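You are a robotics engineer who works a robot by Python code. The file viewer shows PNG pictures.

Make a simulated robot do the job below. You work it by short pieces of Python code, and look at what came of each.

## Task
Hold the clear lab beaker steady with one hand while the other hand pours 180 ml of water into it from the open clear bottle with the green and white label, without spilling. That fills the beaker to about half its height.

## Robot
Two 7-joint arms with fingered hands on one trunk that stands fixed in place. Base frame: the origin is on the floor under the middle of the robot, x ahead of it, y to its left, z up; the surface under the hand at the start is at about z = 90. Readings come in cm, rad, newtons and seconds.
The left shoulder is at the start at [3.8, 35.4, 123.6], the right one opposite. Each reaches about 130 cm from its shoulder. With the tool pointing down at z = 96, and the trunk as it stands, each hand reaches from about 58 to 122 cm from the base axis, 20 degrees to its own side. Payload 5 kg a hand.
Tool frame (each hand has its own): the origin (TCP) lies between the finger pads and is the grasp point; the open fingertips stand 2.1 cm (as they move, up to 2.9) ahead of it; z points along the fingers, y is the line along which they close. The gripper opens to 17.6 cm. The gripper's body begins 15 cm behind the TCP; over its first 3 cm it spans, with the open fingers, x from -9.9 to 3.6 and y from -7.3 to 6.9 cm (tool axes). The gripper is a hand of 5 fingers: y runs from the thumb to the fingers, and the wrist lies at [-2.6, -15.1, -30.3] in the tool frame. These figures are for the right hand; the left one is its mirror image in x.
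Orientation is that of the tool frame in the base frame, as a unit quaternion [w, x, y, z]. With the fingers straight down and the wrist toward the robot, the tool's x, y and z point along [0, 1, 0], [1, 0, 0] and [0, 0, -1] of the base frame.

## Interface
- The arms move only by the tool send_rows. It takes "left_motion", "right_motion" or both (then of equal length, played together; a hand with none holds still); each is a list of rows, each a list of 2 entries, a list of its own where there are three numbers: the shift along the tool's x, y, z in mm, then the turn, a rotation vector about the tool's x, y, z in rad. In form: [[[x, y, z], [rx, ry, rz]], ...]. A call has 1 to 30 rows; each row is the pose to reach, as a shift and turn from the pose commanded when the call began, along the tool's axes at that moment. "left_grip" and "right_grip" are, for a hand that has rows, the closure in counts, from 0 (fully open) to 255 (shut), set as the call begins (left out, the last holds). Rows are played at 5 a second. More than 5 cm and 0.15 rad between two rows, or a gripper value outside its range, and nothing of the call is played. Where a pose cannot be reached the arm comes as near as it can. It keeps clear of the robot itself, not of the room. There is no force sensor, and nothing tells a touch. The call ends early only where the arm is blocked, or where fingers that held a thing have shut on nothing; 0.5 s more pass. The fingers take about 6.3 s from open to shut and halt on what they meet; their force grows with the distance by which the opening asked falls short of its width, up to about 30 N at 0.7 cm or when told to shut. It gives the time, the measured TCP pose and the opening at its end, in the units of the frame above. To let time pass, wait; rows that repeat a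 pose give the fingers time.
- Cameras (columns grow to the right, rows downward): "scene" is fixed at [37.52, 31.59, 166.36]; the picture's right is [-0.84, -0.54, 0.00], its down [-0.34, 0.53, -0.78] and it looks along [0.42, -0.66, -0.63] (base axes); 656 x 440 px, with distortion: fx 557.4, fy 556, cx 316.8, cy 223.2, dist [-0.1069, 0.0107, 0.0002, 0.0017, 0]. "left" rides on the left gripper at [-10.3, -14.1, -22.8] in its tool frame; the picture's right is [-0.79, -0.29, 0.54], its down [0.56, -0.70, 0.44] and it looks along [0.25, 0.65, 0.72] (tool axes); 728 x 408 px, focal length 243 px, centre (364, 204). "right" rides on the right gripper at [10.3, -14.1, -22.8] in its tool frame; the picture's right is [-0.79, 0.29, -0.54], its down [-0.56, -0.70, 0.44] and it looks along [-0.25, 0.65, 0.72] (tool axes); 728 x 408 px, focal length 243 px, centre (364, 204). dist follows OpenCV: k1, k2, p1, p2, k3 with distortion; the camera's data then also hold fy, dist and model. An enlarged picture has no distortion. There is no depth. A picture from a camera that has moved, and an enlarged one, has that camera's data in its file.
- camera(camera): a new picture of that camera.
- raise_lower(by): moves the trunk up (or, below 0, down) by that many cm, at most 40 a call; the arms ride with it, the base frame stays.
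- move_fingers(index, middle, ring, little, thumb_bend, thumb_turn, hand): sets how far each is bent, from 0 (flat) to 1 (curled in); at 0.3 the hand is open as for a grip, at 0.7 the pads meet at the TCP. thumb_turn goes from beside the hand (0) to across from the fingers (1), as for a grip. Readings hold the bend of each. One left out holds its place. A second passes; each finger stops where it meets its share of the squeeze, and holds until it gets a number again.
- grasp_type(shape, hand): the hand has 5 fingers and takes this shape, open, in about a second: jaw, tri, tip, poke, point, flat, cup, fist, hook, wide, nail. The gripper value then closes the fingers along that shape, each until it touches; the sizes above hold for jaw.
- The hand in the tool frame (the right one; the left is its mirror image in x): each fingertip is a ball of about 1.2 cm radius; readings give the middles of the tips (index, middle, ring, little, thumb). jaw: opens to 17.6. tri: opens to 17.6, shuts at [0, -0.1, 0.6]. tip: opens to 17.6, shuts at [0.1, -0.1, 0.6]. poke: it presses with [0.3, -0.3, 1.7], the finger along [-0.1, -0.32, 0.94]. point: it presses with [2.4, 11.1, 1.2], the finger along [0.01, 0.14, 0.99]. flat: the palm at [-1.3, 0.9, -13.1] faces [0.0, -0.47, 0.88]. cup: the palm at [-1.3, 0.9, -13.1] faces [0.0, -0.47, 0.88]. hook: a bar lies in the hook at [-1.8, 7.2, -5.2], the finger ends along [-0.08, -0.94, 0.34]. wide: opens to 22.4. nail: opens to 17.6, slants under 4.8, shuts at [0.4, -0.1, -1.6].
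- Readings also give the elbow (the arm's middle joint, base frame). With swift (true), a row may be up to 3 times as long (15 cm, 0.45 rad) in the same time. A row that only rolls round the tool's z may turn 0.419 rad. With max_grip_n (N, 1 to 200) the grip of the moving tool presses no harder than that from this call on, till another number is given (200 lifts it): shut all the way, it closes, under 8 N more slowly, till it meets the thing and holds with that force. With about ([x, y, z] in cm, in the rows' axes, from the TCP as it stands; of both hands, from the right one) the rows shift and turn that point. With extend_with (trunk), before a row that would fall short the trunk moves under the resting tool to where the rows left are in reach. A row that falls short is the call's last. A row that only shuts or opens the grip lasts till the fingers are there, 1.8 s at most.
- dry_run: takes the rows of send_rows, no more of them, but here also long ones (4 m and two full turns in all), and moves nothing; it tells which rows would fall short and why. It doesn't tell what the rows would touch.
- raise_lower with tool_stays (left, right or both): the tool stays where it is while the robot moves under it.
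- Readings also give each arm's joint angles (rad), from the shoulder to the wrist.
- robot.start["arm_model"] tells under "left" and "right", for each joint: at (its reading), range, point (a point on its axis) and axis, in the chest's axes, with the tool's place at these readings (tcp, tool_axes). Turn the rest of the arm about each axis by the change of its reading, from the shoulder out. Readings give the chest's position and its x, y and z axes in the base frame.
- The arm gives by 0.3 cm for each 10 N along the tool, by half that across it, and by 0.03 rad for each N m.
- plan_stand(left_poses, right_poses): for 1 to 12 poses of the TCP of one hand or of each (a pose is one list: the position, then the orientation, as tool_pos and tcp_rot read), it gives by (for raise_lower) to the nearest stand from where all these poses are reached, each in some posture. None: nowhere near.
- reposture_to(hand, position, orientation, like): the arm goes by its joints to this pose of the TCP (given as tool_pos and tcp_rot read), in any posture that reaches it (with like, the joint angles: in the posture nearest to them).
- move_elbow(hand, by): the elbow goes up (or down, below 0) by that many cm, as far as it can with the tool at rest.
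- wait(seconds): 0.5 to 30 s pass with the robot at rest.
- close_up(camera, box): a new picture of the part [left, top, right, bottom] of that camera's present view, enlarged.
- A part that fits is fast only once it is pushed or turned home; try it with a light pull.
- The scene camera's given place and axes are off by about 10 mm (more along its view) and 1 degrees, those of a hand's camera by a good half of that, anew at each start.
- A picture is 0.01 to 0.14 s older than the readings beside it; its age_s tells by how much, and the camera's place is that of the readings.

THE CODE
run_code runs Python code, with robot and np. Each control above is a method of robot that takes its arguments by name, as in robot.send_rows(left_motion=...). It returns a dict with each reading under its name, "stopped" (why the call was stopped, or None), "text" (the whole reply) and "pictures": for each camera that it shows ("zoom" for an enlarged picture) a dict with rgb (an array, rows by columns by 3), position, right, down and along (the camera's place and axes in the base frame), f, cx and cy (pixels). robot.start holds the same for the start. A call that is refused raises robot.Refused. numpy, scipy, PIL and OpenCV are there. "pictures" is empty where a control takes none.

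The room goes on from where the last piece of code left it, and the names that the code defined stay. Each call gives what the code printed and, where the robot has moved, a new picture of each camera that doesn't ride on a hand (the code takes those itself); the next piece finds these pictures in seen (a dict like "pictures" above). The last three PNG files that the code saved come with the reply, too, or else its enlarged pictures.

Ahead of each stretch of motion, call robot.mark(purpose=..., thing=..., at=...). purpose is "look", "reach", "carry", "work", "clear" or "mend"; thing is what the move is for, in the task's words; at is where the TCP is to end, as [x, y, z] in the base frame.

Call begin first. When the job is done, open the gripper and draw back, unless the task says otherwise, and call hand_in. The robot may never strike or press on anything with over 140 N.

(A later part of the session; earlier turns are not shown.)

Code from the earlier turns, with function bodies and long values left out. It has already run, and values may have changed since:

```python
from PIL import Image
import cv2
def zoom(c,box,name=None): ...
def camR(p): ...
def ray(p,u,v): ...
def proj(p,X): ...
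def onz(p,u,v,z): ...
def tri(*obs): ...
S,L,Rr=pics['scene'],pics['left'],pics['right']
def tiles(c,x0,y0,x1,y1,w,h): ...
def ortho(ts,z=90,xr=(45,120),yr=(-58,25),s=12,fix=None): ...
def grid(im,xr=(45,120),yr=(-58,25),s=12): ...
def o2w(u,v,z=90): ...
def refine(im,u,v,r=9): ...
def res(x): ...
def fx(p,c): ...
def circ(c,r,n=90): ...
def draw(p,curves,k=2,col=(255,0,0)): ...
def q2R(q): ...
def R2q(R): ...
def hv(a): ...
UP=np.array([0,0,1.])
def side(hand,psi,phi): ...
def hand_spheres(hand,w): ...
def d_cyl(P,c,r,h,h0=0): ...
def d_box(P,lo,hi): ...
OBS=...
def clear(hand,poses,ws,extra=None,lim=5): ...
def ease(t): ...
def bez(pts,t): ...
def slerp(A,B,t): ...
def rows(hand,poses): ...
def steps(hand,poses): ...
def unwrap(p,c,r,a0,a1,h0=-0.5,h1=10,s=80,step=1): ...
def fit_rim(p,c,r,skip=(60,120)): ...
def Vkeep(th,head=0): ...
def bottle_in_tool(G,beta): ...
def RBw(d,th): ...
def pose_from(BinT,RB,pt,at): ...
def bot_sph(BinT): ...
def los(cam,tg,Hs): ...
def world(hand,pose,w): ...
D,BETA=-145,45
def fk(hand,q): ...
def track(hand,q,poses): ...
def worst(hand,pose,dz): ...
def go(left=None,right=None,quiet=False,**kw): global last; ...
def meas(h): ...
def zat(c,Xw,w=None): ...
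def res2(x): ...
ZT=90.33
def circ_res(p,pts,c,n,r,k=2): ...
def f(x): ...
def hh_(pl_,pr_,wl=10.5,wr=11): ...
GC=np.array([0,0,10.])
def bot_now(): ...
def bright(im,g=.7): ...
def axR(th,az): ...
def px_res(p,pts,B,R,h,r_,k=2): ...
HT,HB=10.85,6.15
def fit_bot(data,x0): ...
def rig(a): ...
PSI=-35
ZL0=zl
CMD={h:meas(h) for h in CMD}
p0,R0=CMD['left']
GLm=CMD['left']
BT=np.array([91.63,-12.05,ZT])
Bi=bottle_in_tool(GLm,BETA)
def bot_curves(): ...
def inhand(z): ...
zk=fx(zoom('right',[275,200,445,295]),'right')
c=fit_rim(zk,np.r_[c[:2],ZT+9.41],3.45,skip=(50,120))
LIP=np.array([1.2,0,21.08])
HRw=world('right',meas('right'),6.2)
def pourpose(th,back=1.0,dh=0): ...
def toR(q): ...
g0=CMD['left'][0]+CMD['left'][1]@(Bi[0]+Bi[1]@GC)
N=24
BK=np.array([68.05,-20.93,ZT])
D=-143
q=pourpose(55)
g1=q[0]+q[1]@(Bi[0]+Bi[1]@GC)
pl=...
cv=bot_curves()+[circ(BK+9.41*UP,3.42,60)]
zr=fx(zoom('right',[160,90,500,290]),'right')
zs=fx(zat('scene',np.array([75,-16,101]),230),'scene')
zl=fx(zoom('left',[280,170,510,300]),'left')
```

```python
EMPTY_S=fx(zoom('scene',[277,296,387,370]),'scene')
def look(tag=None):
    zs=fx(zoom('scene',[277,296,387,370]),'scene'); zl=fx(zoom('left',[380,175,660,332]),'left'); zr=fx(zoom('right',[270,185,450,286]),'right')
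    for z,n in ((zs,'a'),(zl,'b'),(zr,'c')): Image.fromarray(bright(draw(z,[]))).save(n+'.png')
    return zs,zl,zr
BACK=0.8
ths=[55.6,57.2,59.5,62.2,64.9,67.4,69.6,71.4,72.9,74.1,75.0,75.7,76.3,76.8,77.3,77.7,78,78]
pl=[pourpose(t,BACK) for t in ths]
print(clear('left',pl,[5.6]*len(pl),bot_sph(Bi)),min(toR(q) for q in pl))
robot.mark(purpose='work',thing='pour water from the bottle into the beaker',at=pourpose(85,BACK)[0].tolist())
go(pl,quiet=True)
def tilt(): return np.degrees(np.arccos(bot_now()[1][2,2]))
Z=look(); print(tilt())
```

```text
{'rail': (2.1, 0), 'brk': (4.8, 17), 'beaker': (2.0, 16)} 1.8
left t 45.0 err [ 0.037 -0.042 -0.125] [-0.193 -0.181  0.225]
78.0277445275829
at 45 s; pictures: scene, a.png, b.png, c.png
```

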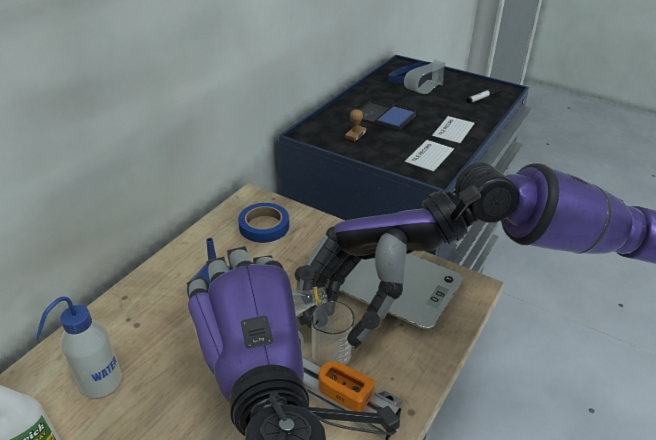

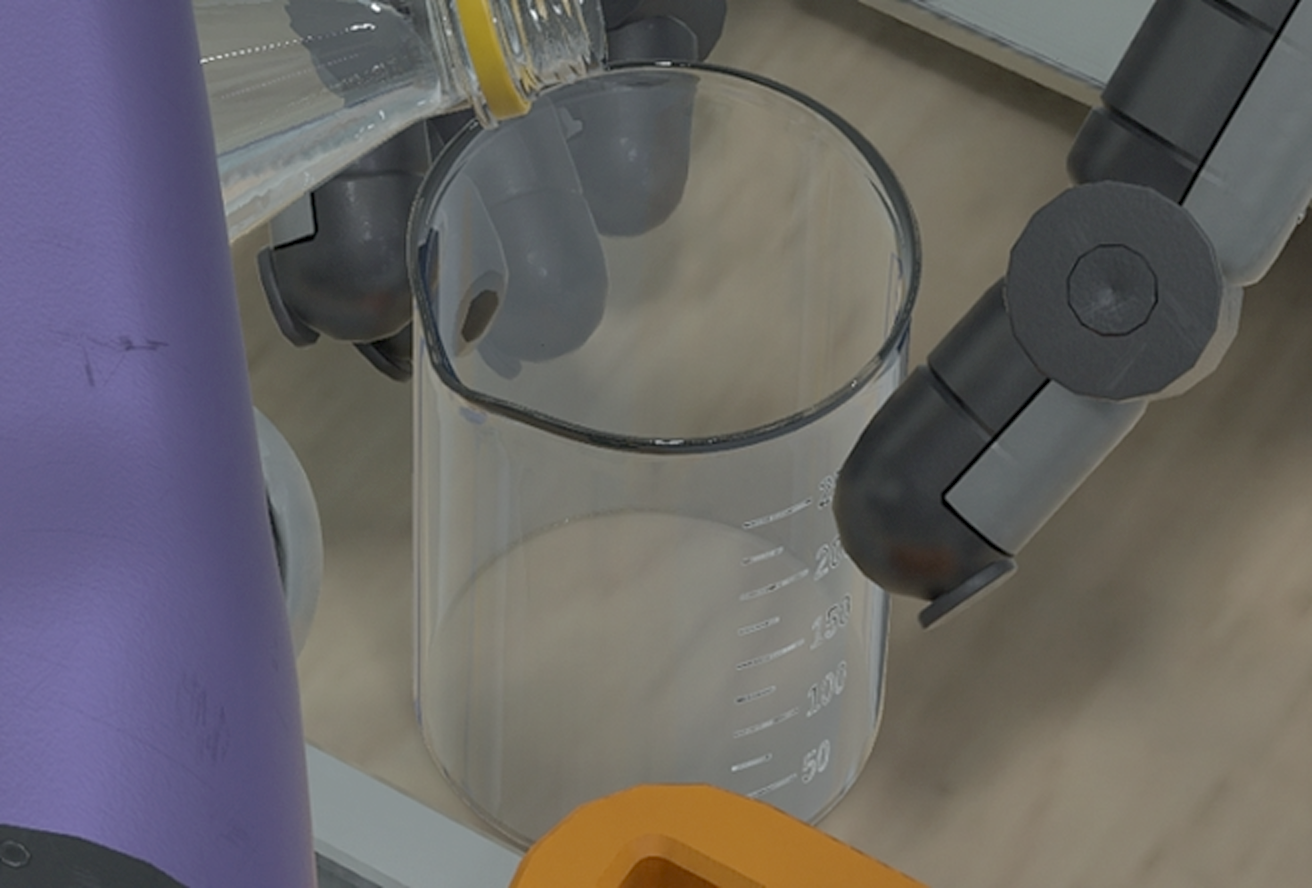

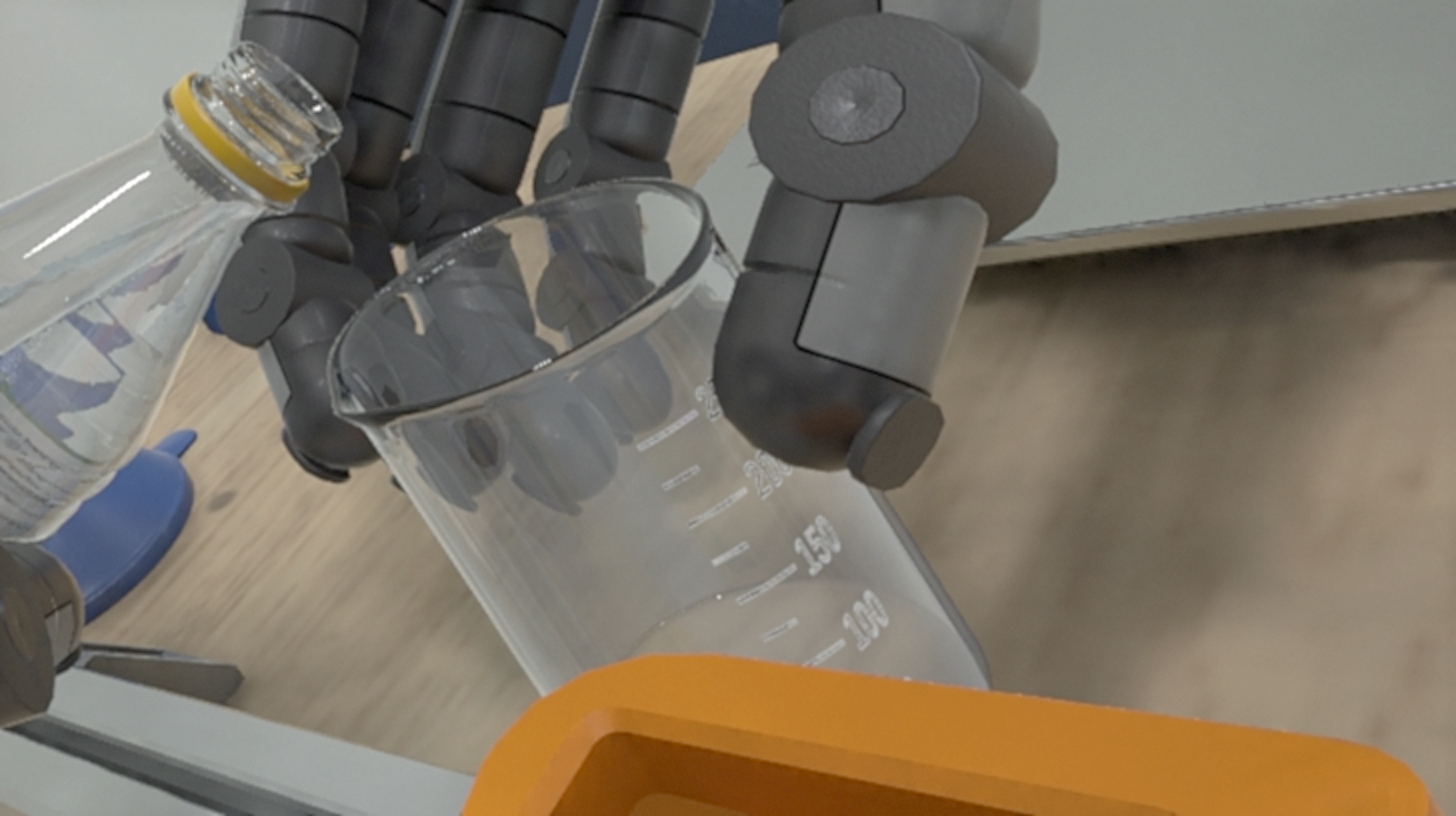

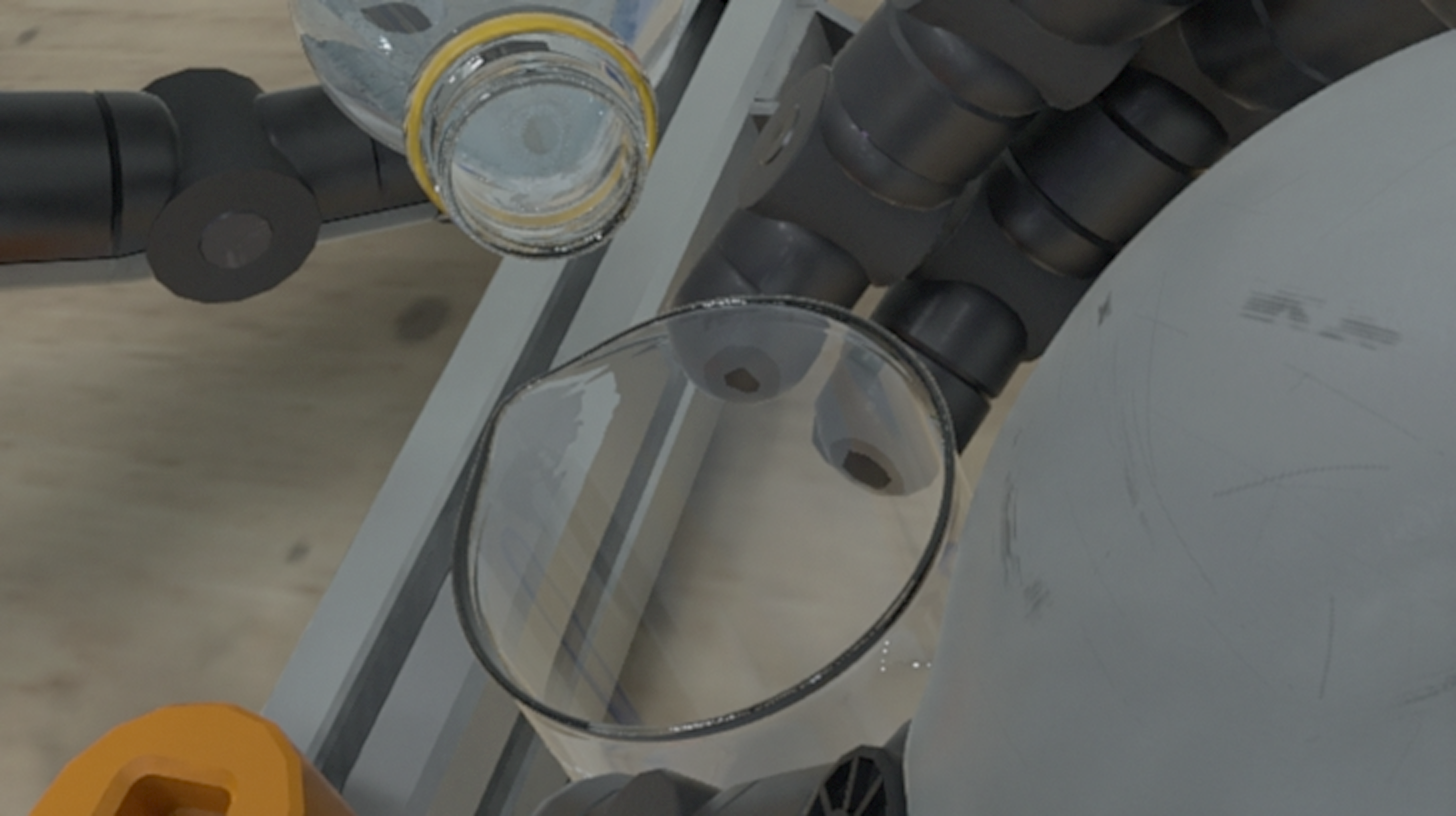

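```python
print(tri((Z[1],292/2,90/2),(Z[2],540/2,168/2)),bot_now()[0]+bot_now()[1]@[0,0,21.08],BK)
pl=[pourpose(t,BACK) for t in np.linspace(78,82,13)[1:]]
go(pl,quiet=True)
Z=look(); print(tilt())
```

```text
(array([ 69.043, -20.22 , 104.658]), [0.08, 0.08]) [ 68.944 -20.367 103.973] [ 68.05 -20.93  90.33]
left t 48.1 err [ 0.027  0.098 -0.152] [ 0.071 -0.249  0.235]
82.24166946206168
at 48 s; pictures: scene, a.png, b.png, c.png
```

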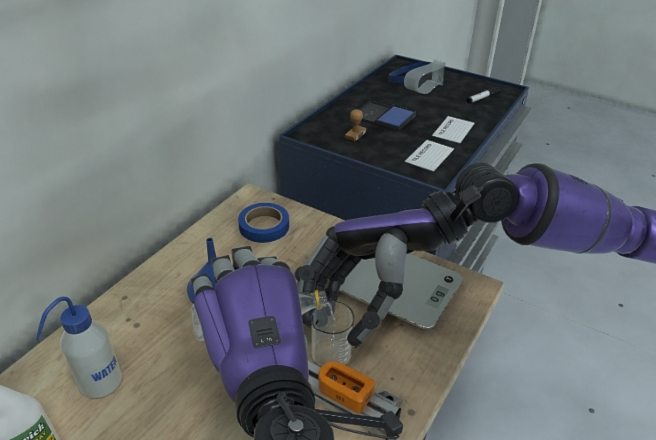

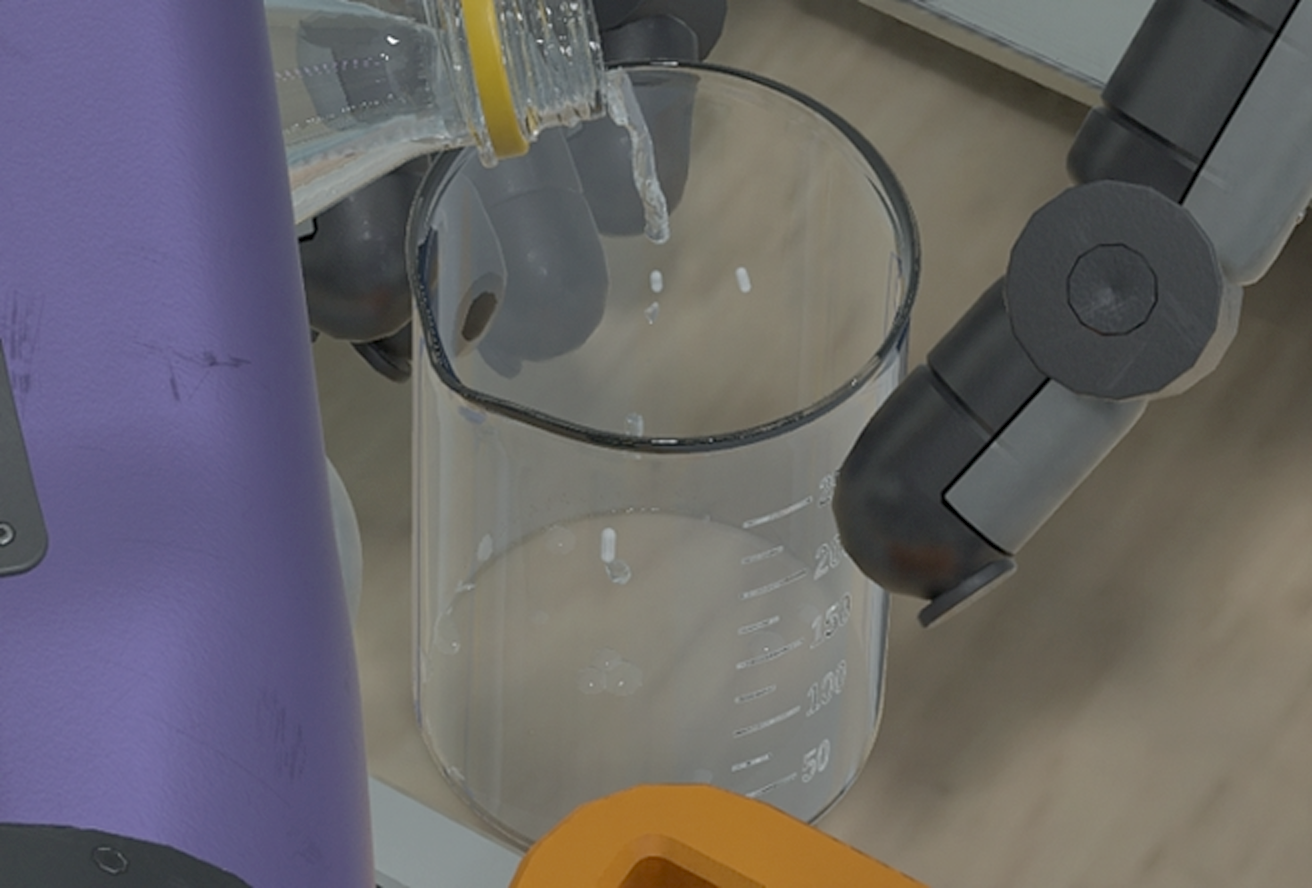

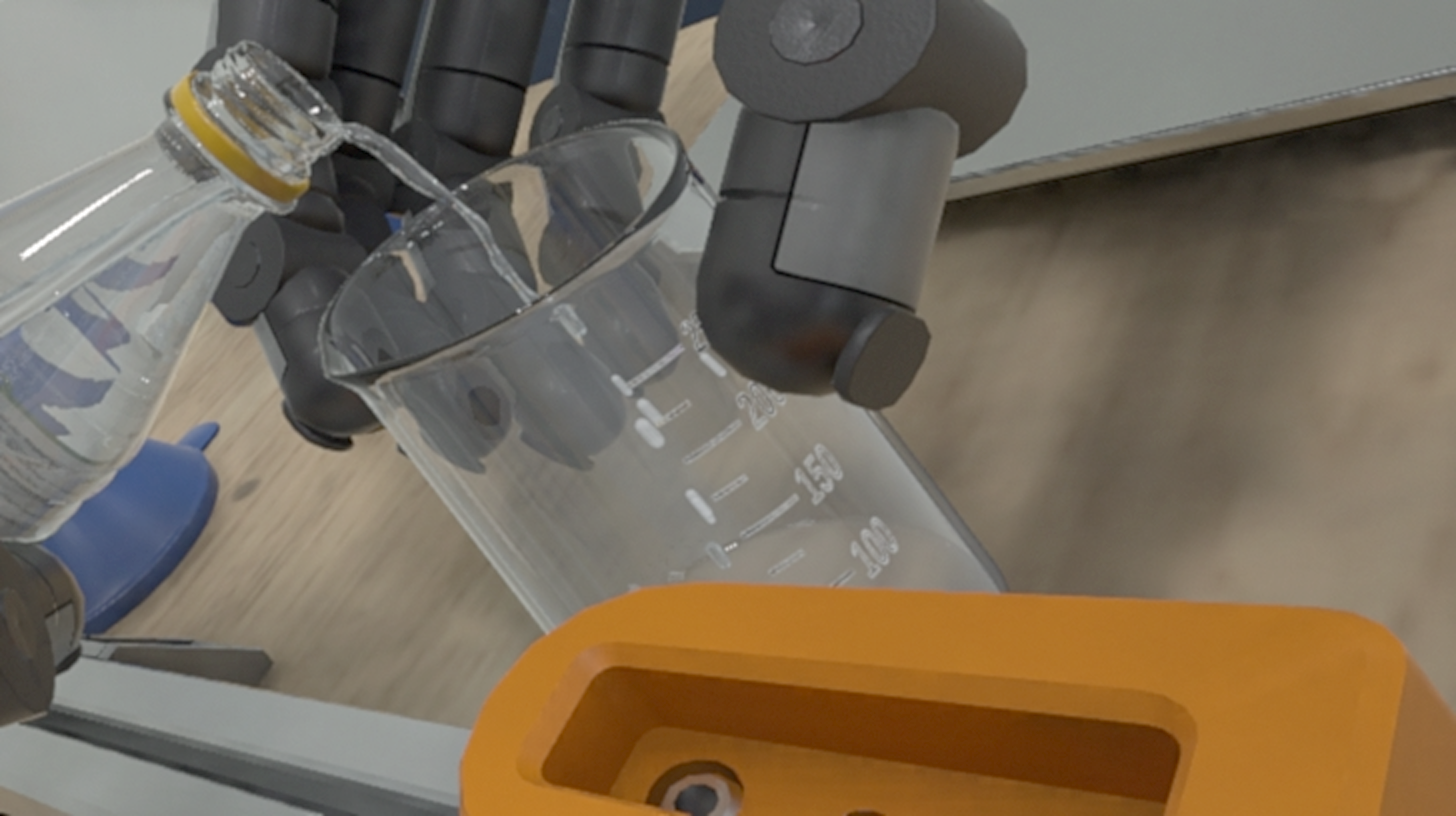

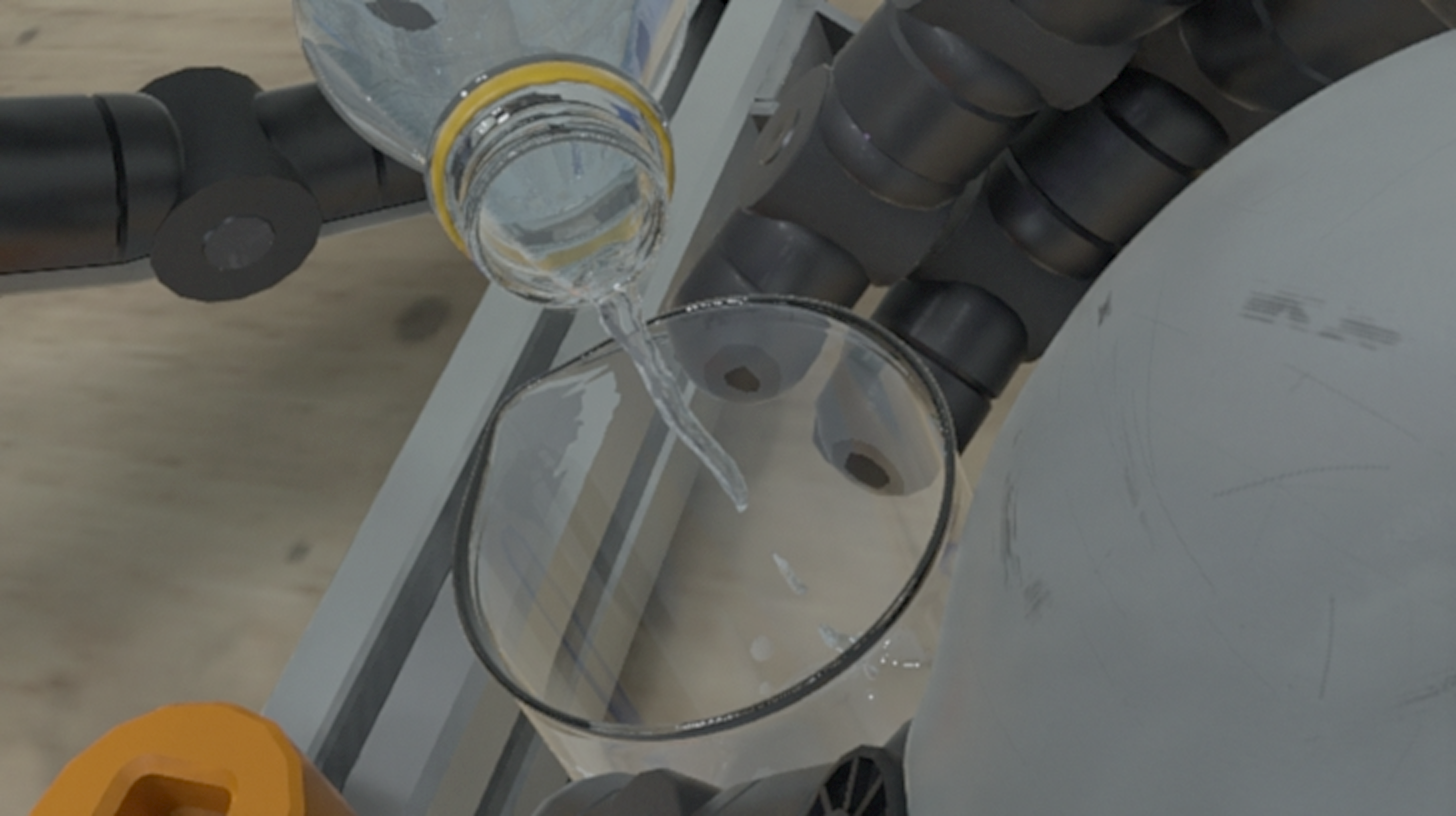

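```python
pl=[pourpose(t,BACK+.2*(t-82)/4.5,-.2*(t-82)/4.5) for t in np.linspace(82,86.5,15)[1:]]; BACK=1.0
go(pl,quiet=True)
Z=look(); print(tilt())
```

```text
left t 54.9 err [0.004 0.002 0.023] [ 0.107 -0.122 -0.19 ]
86.66220099826913
at 55 s; pictures: scene, a.png, b.png, c.png
```

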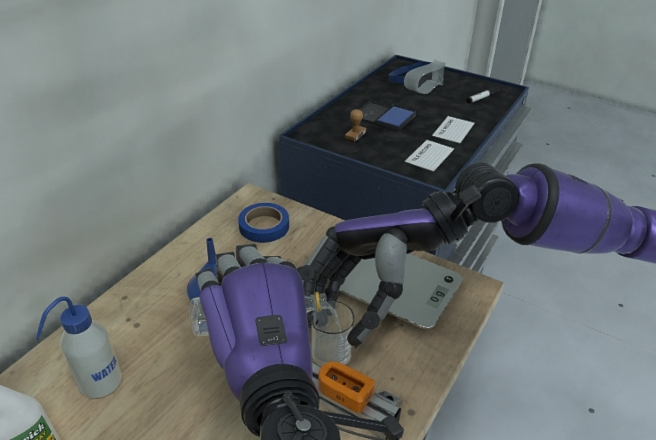

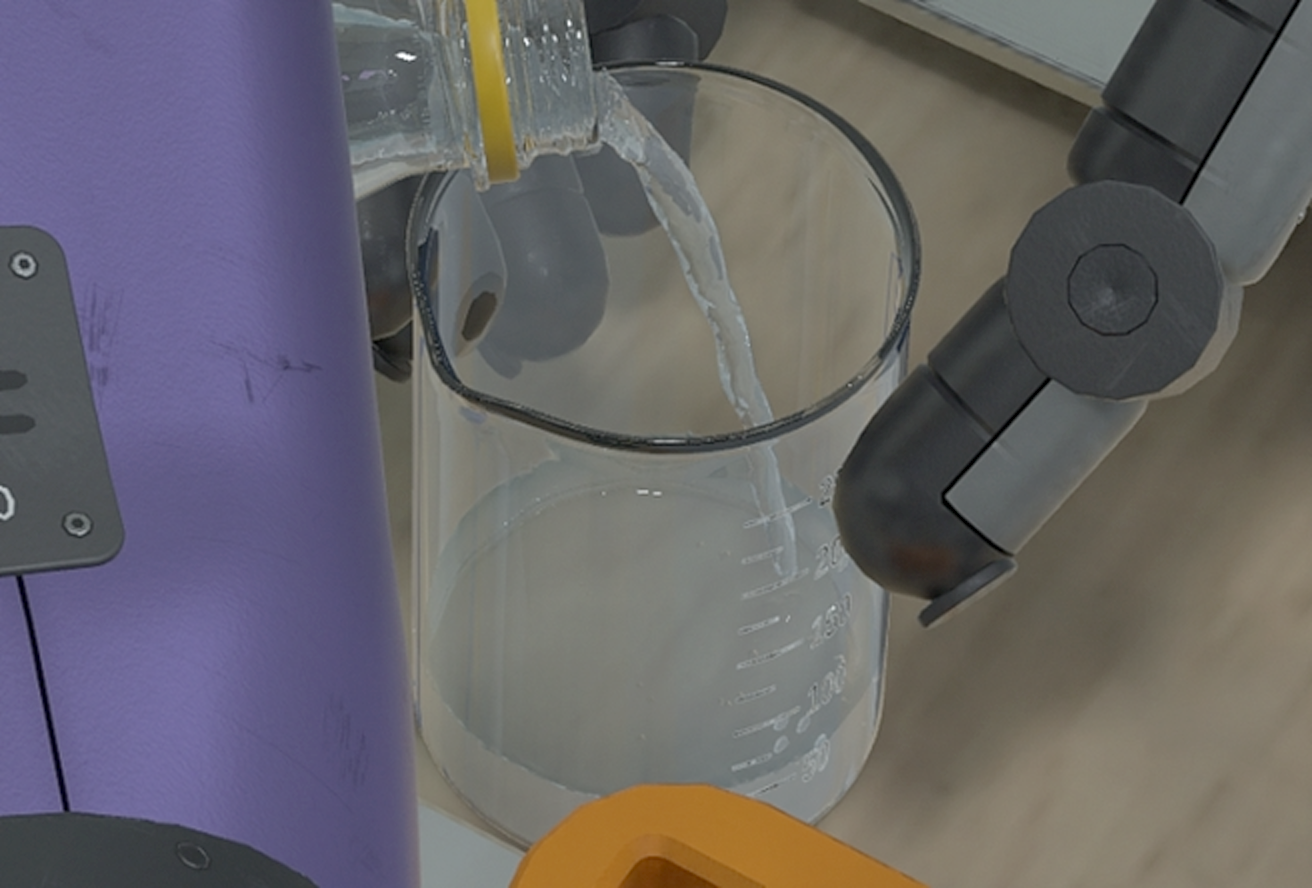

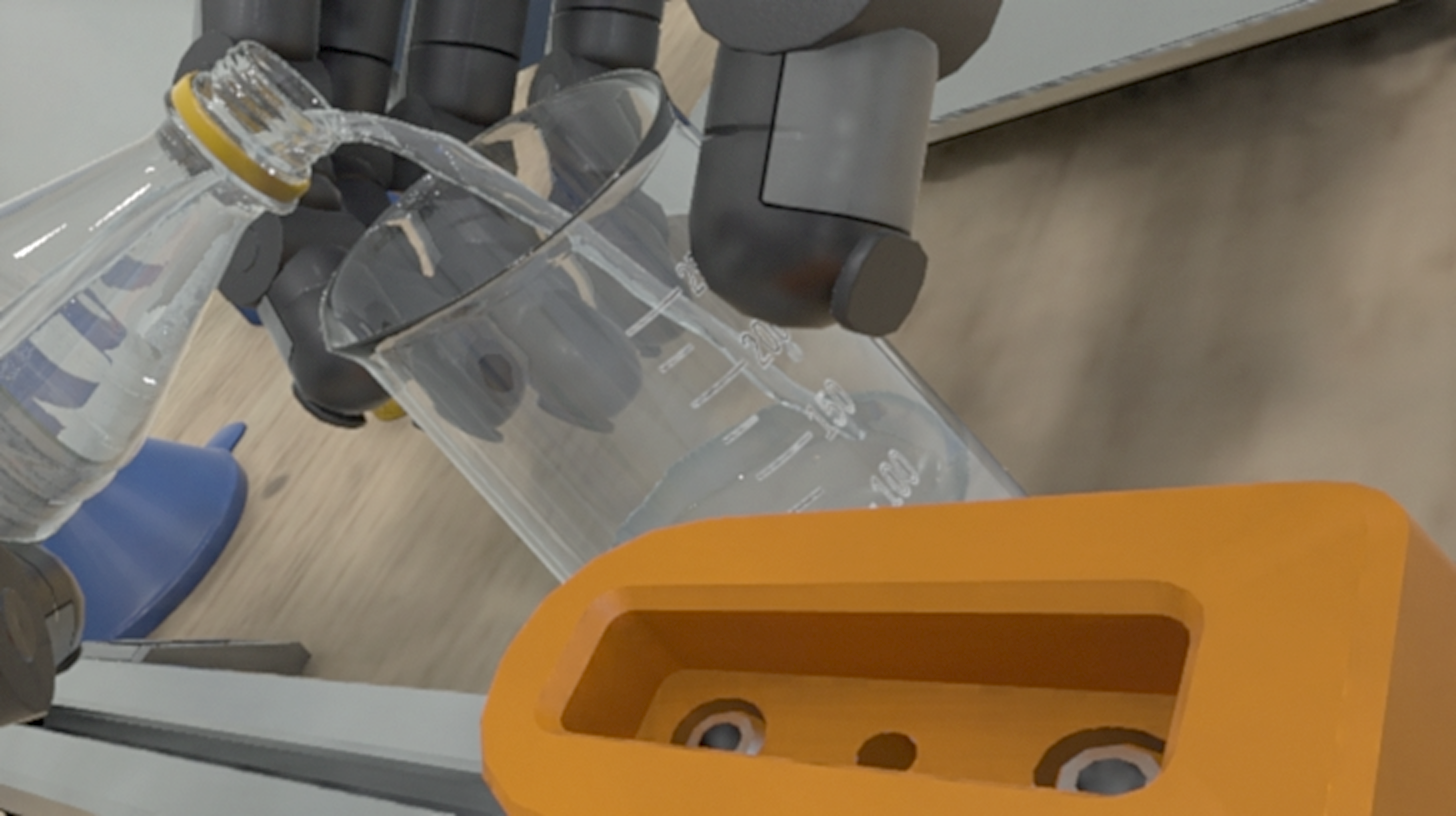

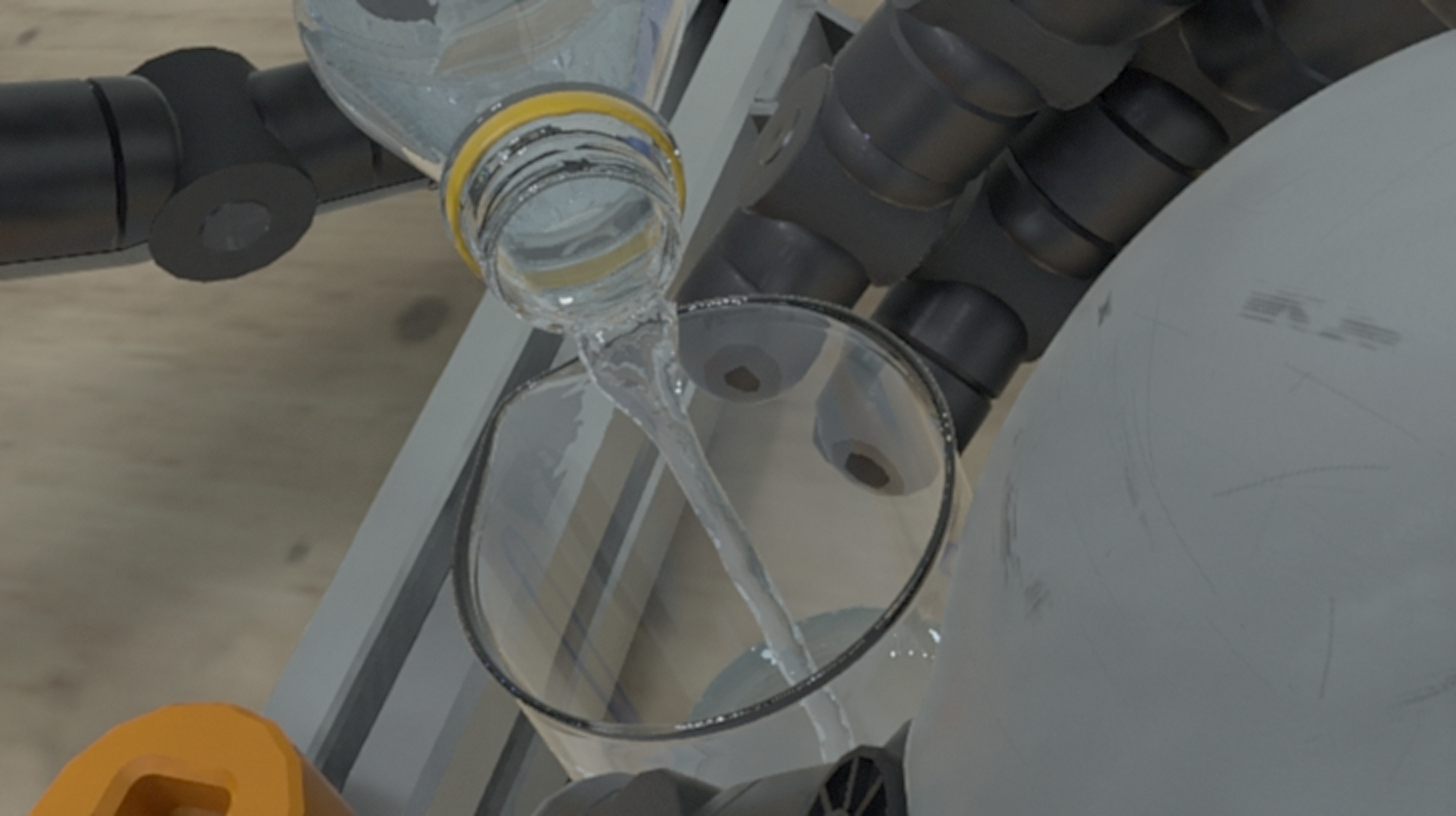

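```python
last=robot.wait(seconds=0.5); print(last['time'])
Z=look(); print(tilt())
```

```text
59.4
86.66220099826913
at 59 s; pictures: scene, a.png, b.png, c.png
```

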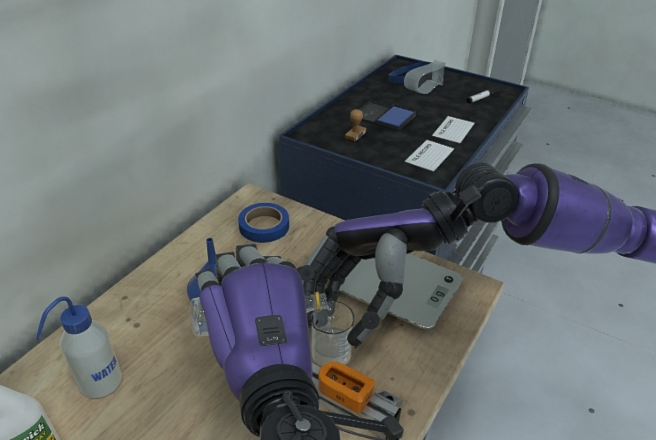

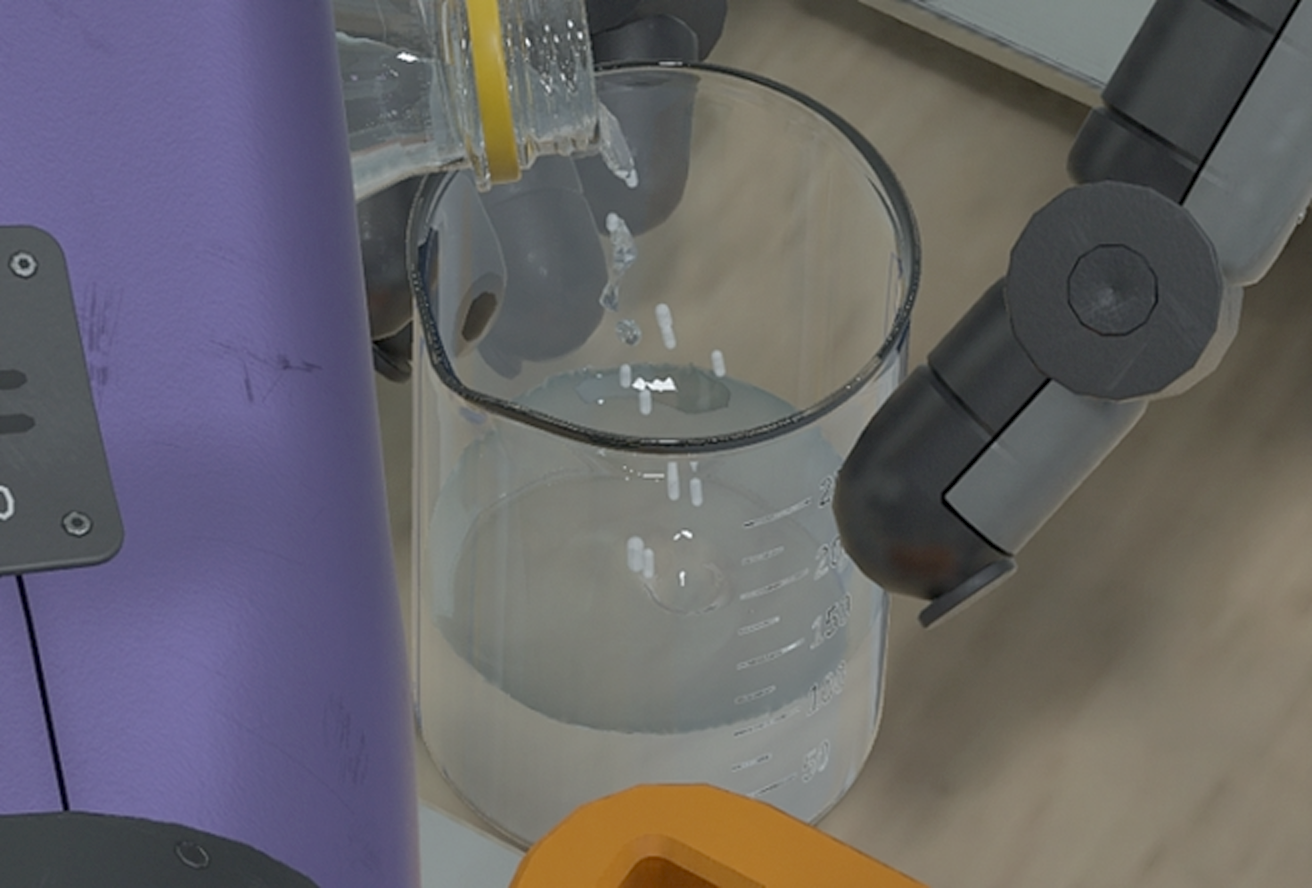

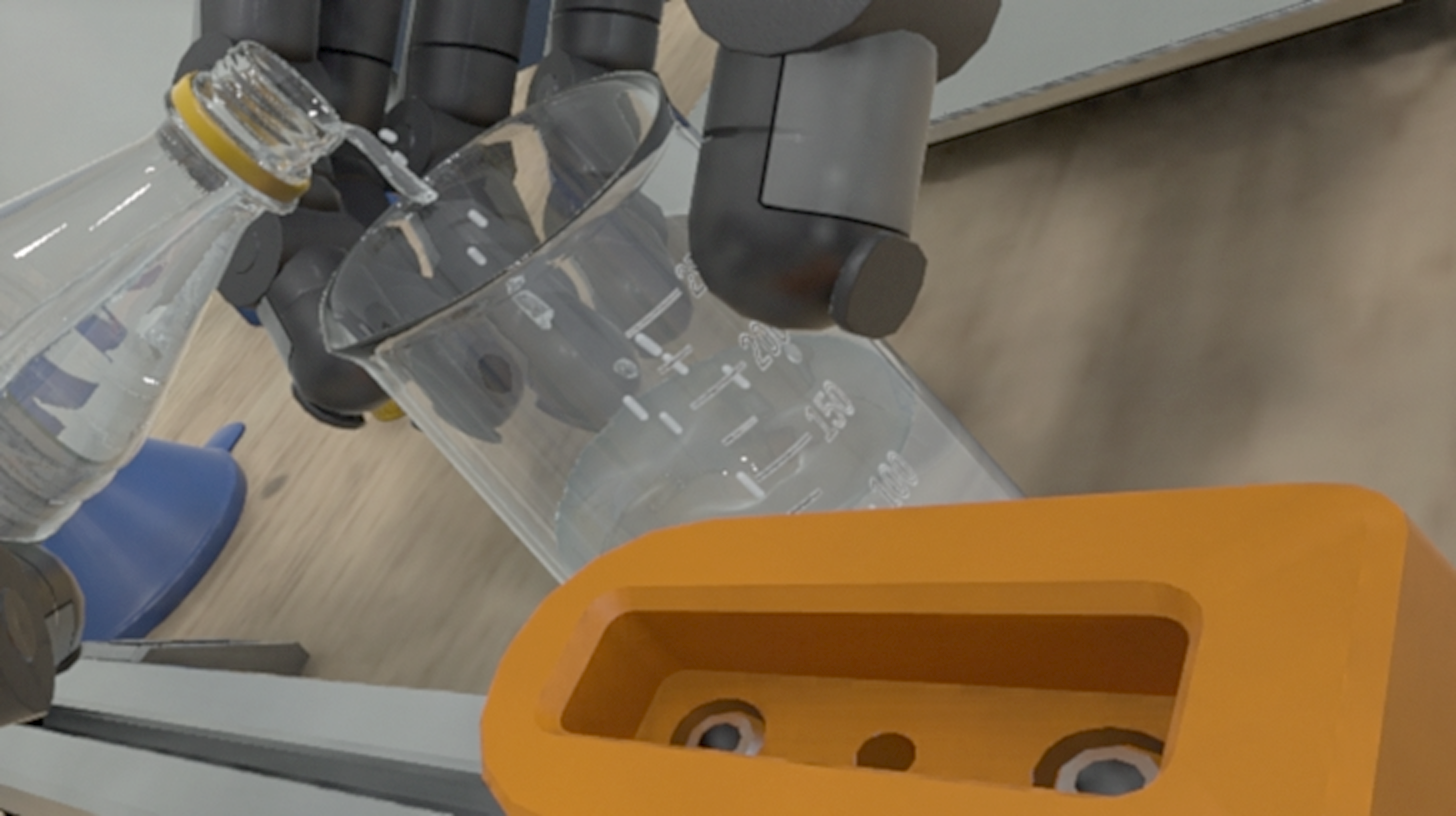

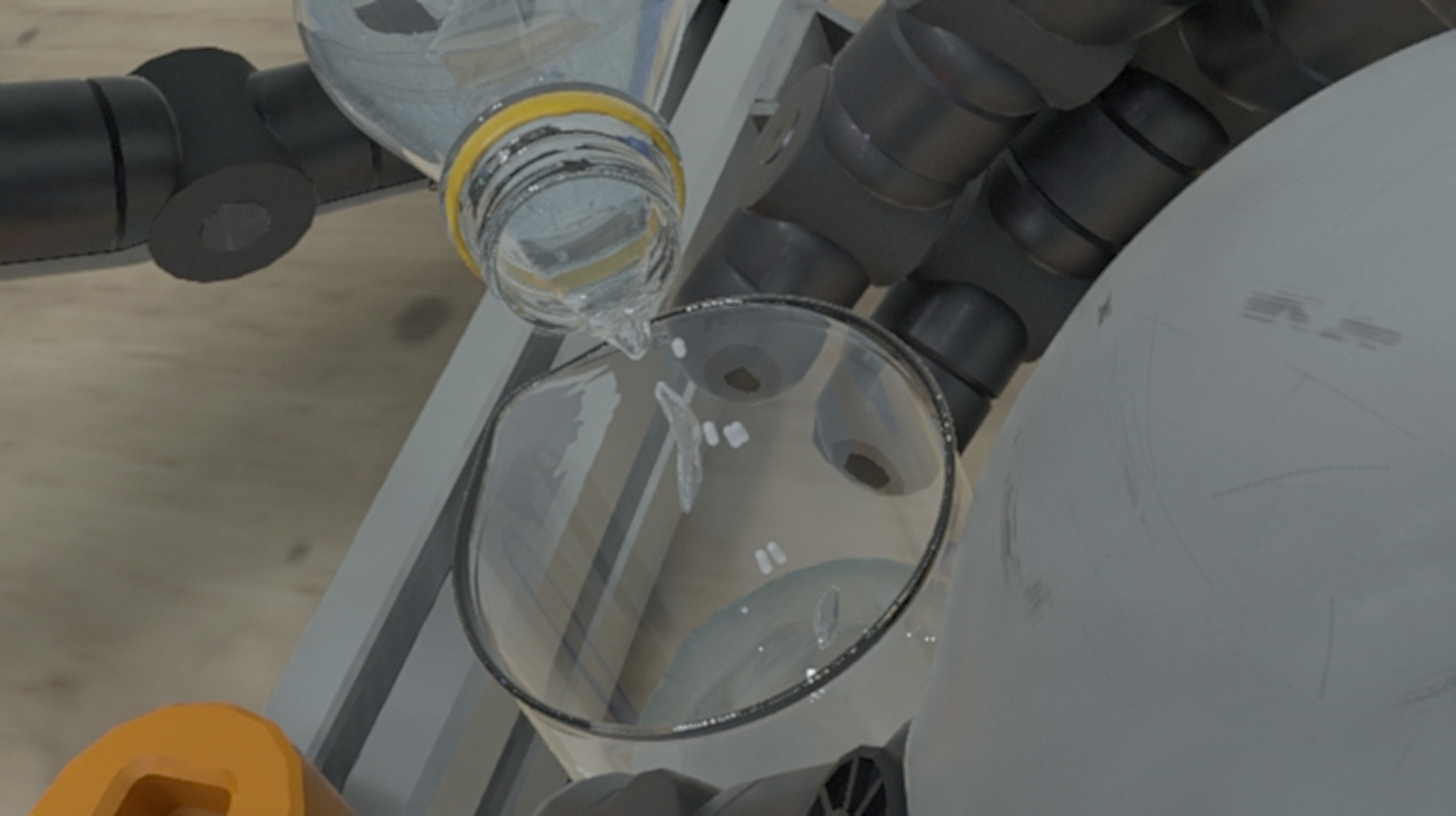

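```python
zs=Z[0]
c=fit_rim(EMPTY_S,BK+9.41*UP,3.43,skip=(-1,110)); BKs=np.r_[c[:2],ZT]; print(c)
def hcyl(p,u,v,r_,near=True):
    o,d=ray(p,(u+.5)/2-.5,(v+.5)/2-.5); e=o[:2]-BKs[:2]; a=d[:2]@d[:2];b=e@d[:2];cc=e@e-r_*r_
    t=(-b+(-1 if near else 1)*np.sqrt(b*b-a*cc))/a; return o[2]+t*d[2]-ZT
mk=[(75,736,767),(100,738,734),(125,739,700),(150,741,666),(175,742,631),(200,744,596),(225,746,561),(250,748,524)]
hm=[hcyl(zs,u,v,3.39) for m,u,v in mk]; PF=np.polyfit(hm,[m[0] for m in mk],1); print(np.round(hm,2),PF)
def level(z):
    a=cv2.GaussianBlur(z['rgb'].astype(np.float32),(0,0),1.0); R_=a[...,0]; ch=(a[...,0]-a[...,2])/a.sum(2)*300
    hs=np.arange(1.5,7.2,.02); out=[]
    for an,img,sg in ((np.arange(95,135,2),R_,-1),(np.arange(262,292,2),ch,1)):
        P=np.array([[BKs+3.25*hv(t)+h*UP for t in an] for h in hs]); uv=proj(z,P.reshape(-1,3)).reshape(len(hs),-1,2).astype(np.float32)
        v=np.median(cv2.remap(img,uv[...,0],uv[...,1],cv2.INTER_LINEAR),axis=1); g=sg*(v[6:]-v[:-6]); out.append(hs[g.argmax()+3])
    return np.round(out,2),np.round(np.polyval(PF,out),1)
print(level(zs))
pl=[pourpose(t,BACK,-.2) for t in np.linspace(86.5,89.1,10)[1:]]
go(pl,quiet=True)
last=robot.wait(seconds=3); print(last['time'])
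Z=look(); print(tilt(),level(Z[0]))
```

```text
[ 68.028 -20.754   3.492]
[2.33 3.05 3.8  4.53 5.28 6.02 6.75 7.52] [33.723 -3.058]
(array([3.14, 3.36]), array([102.8, 110.3]))
left t 65.5 err [-0.017  0.044 -0.114] [ 0.093 -0.106 -0.237]
68.5
89.22199224545152 (array([4.76, 5.02]), array([157.5, 166.2]))
at 69 s; pictures: scene, a.png, b.png, c.png
```

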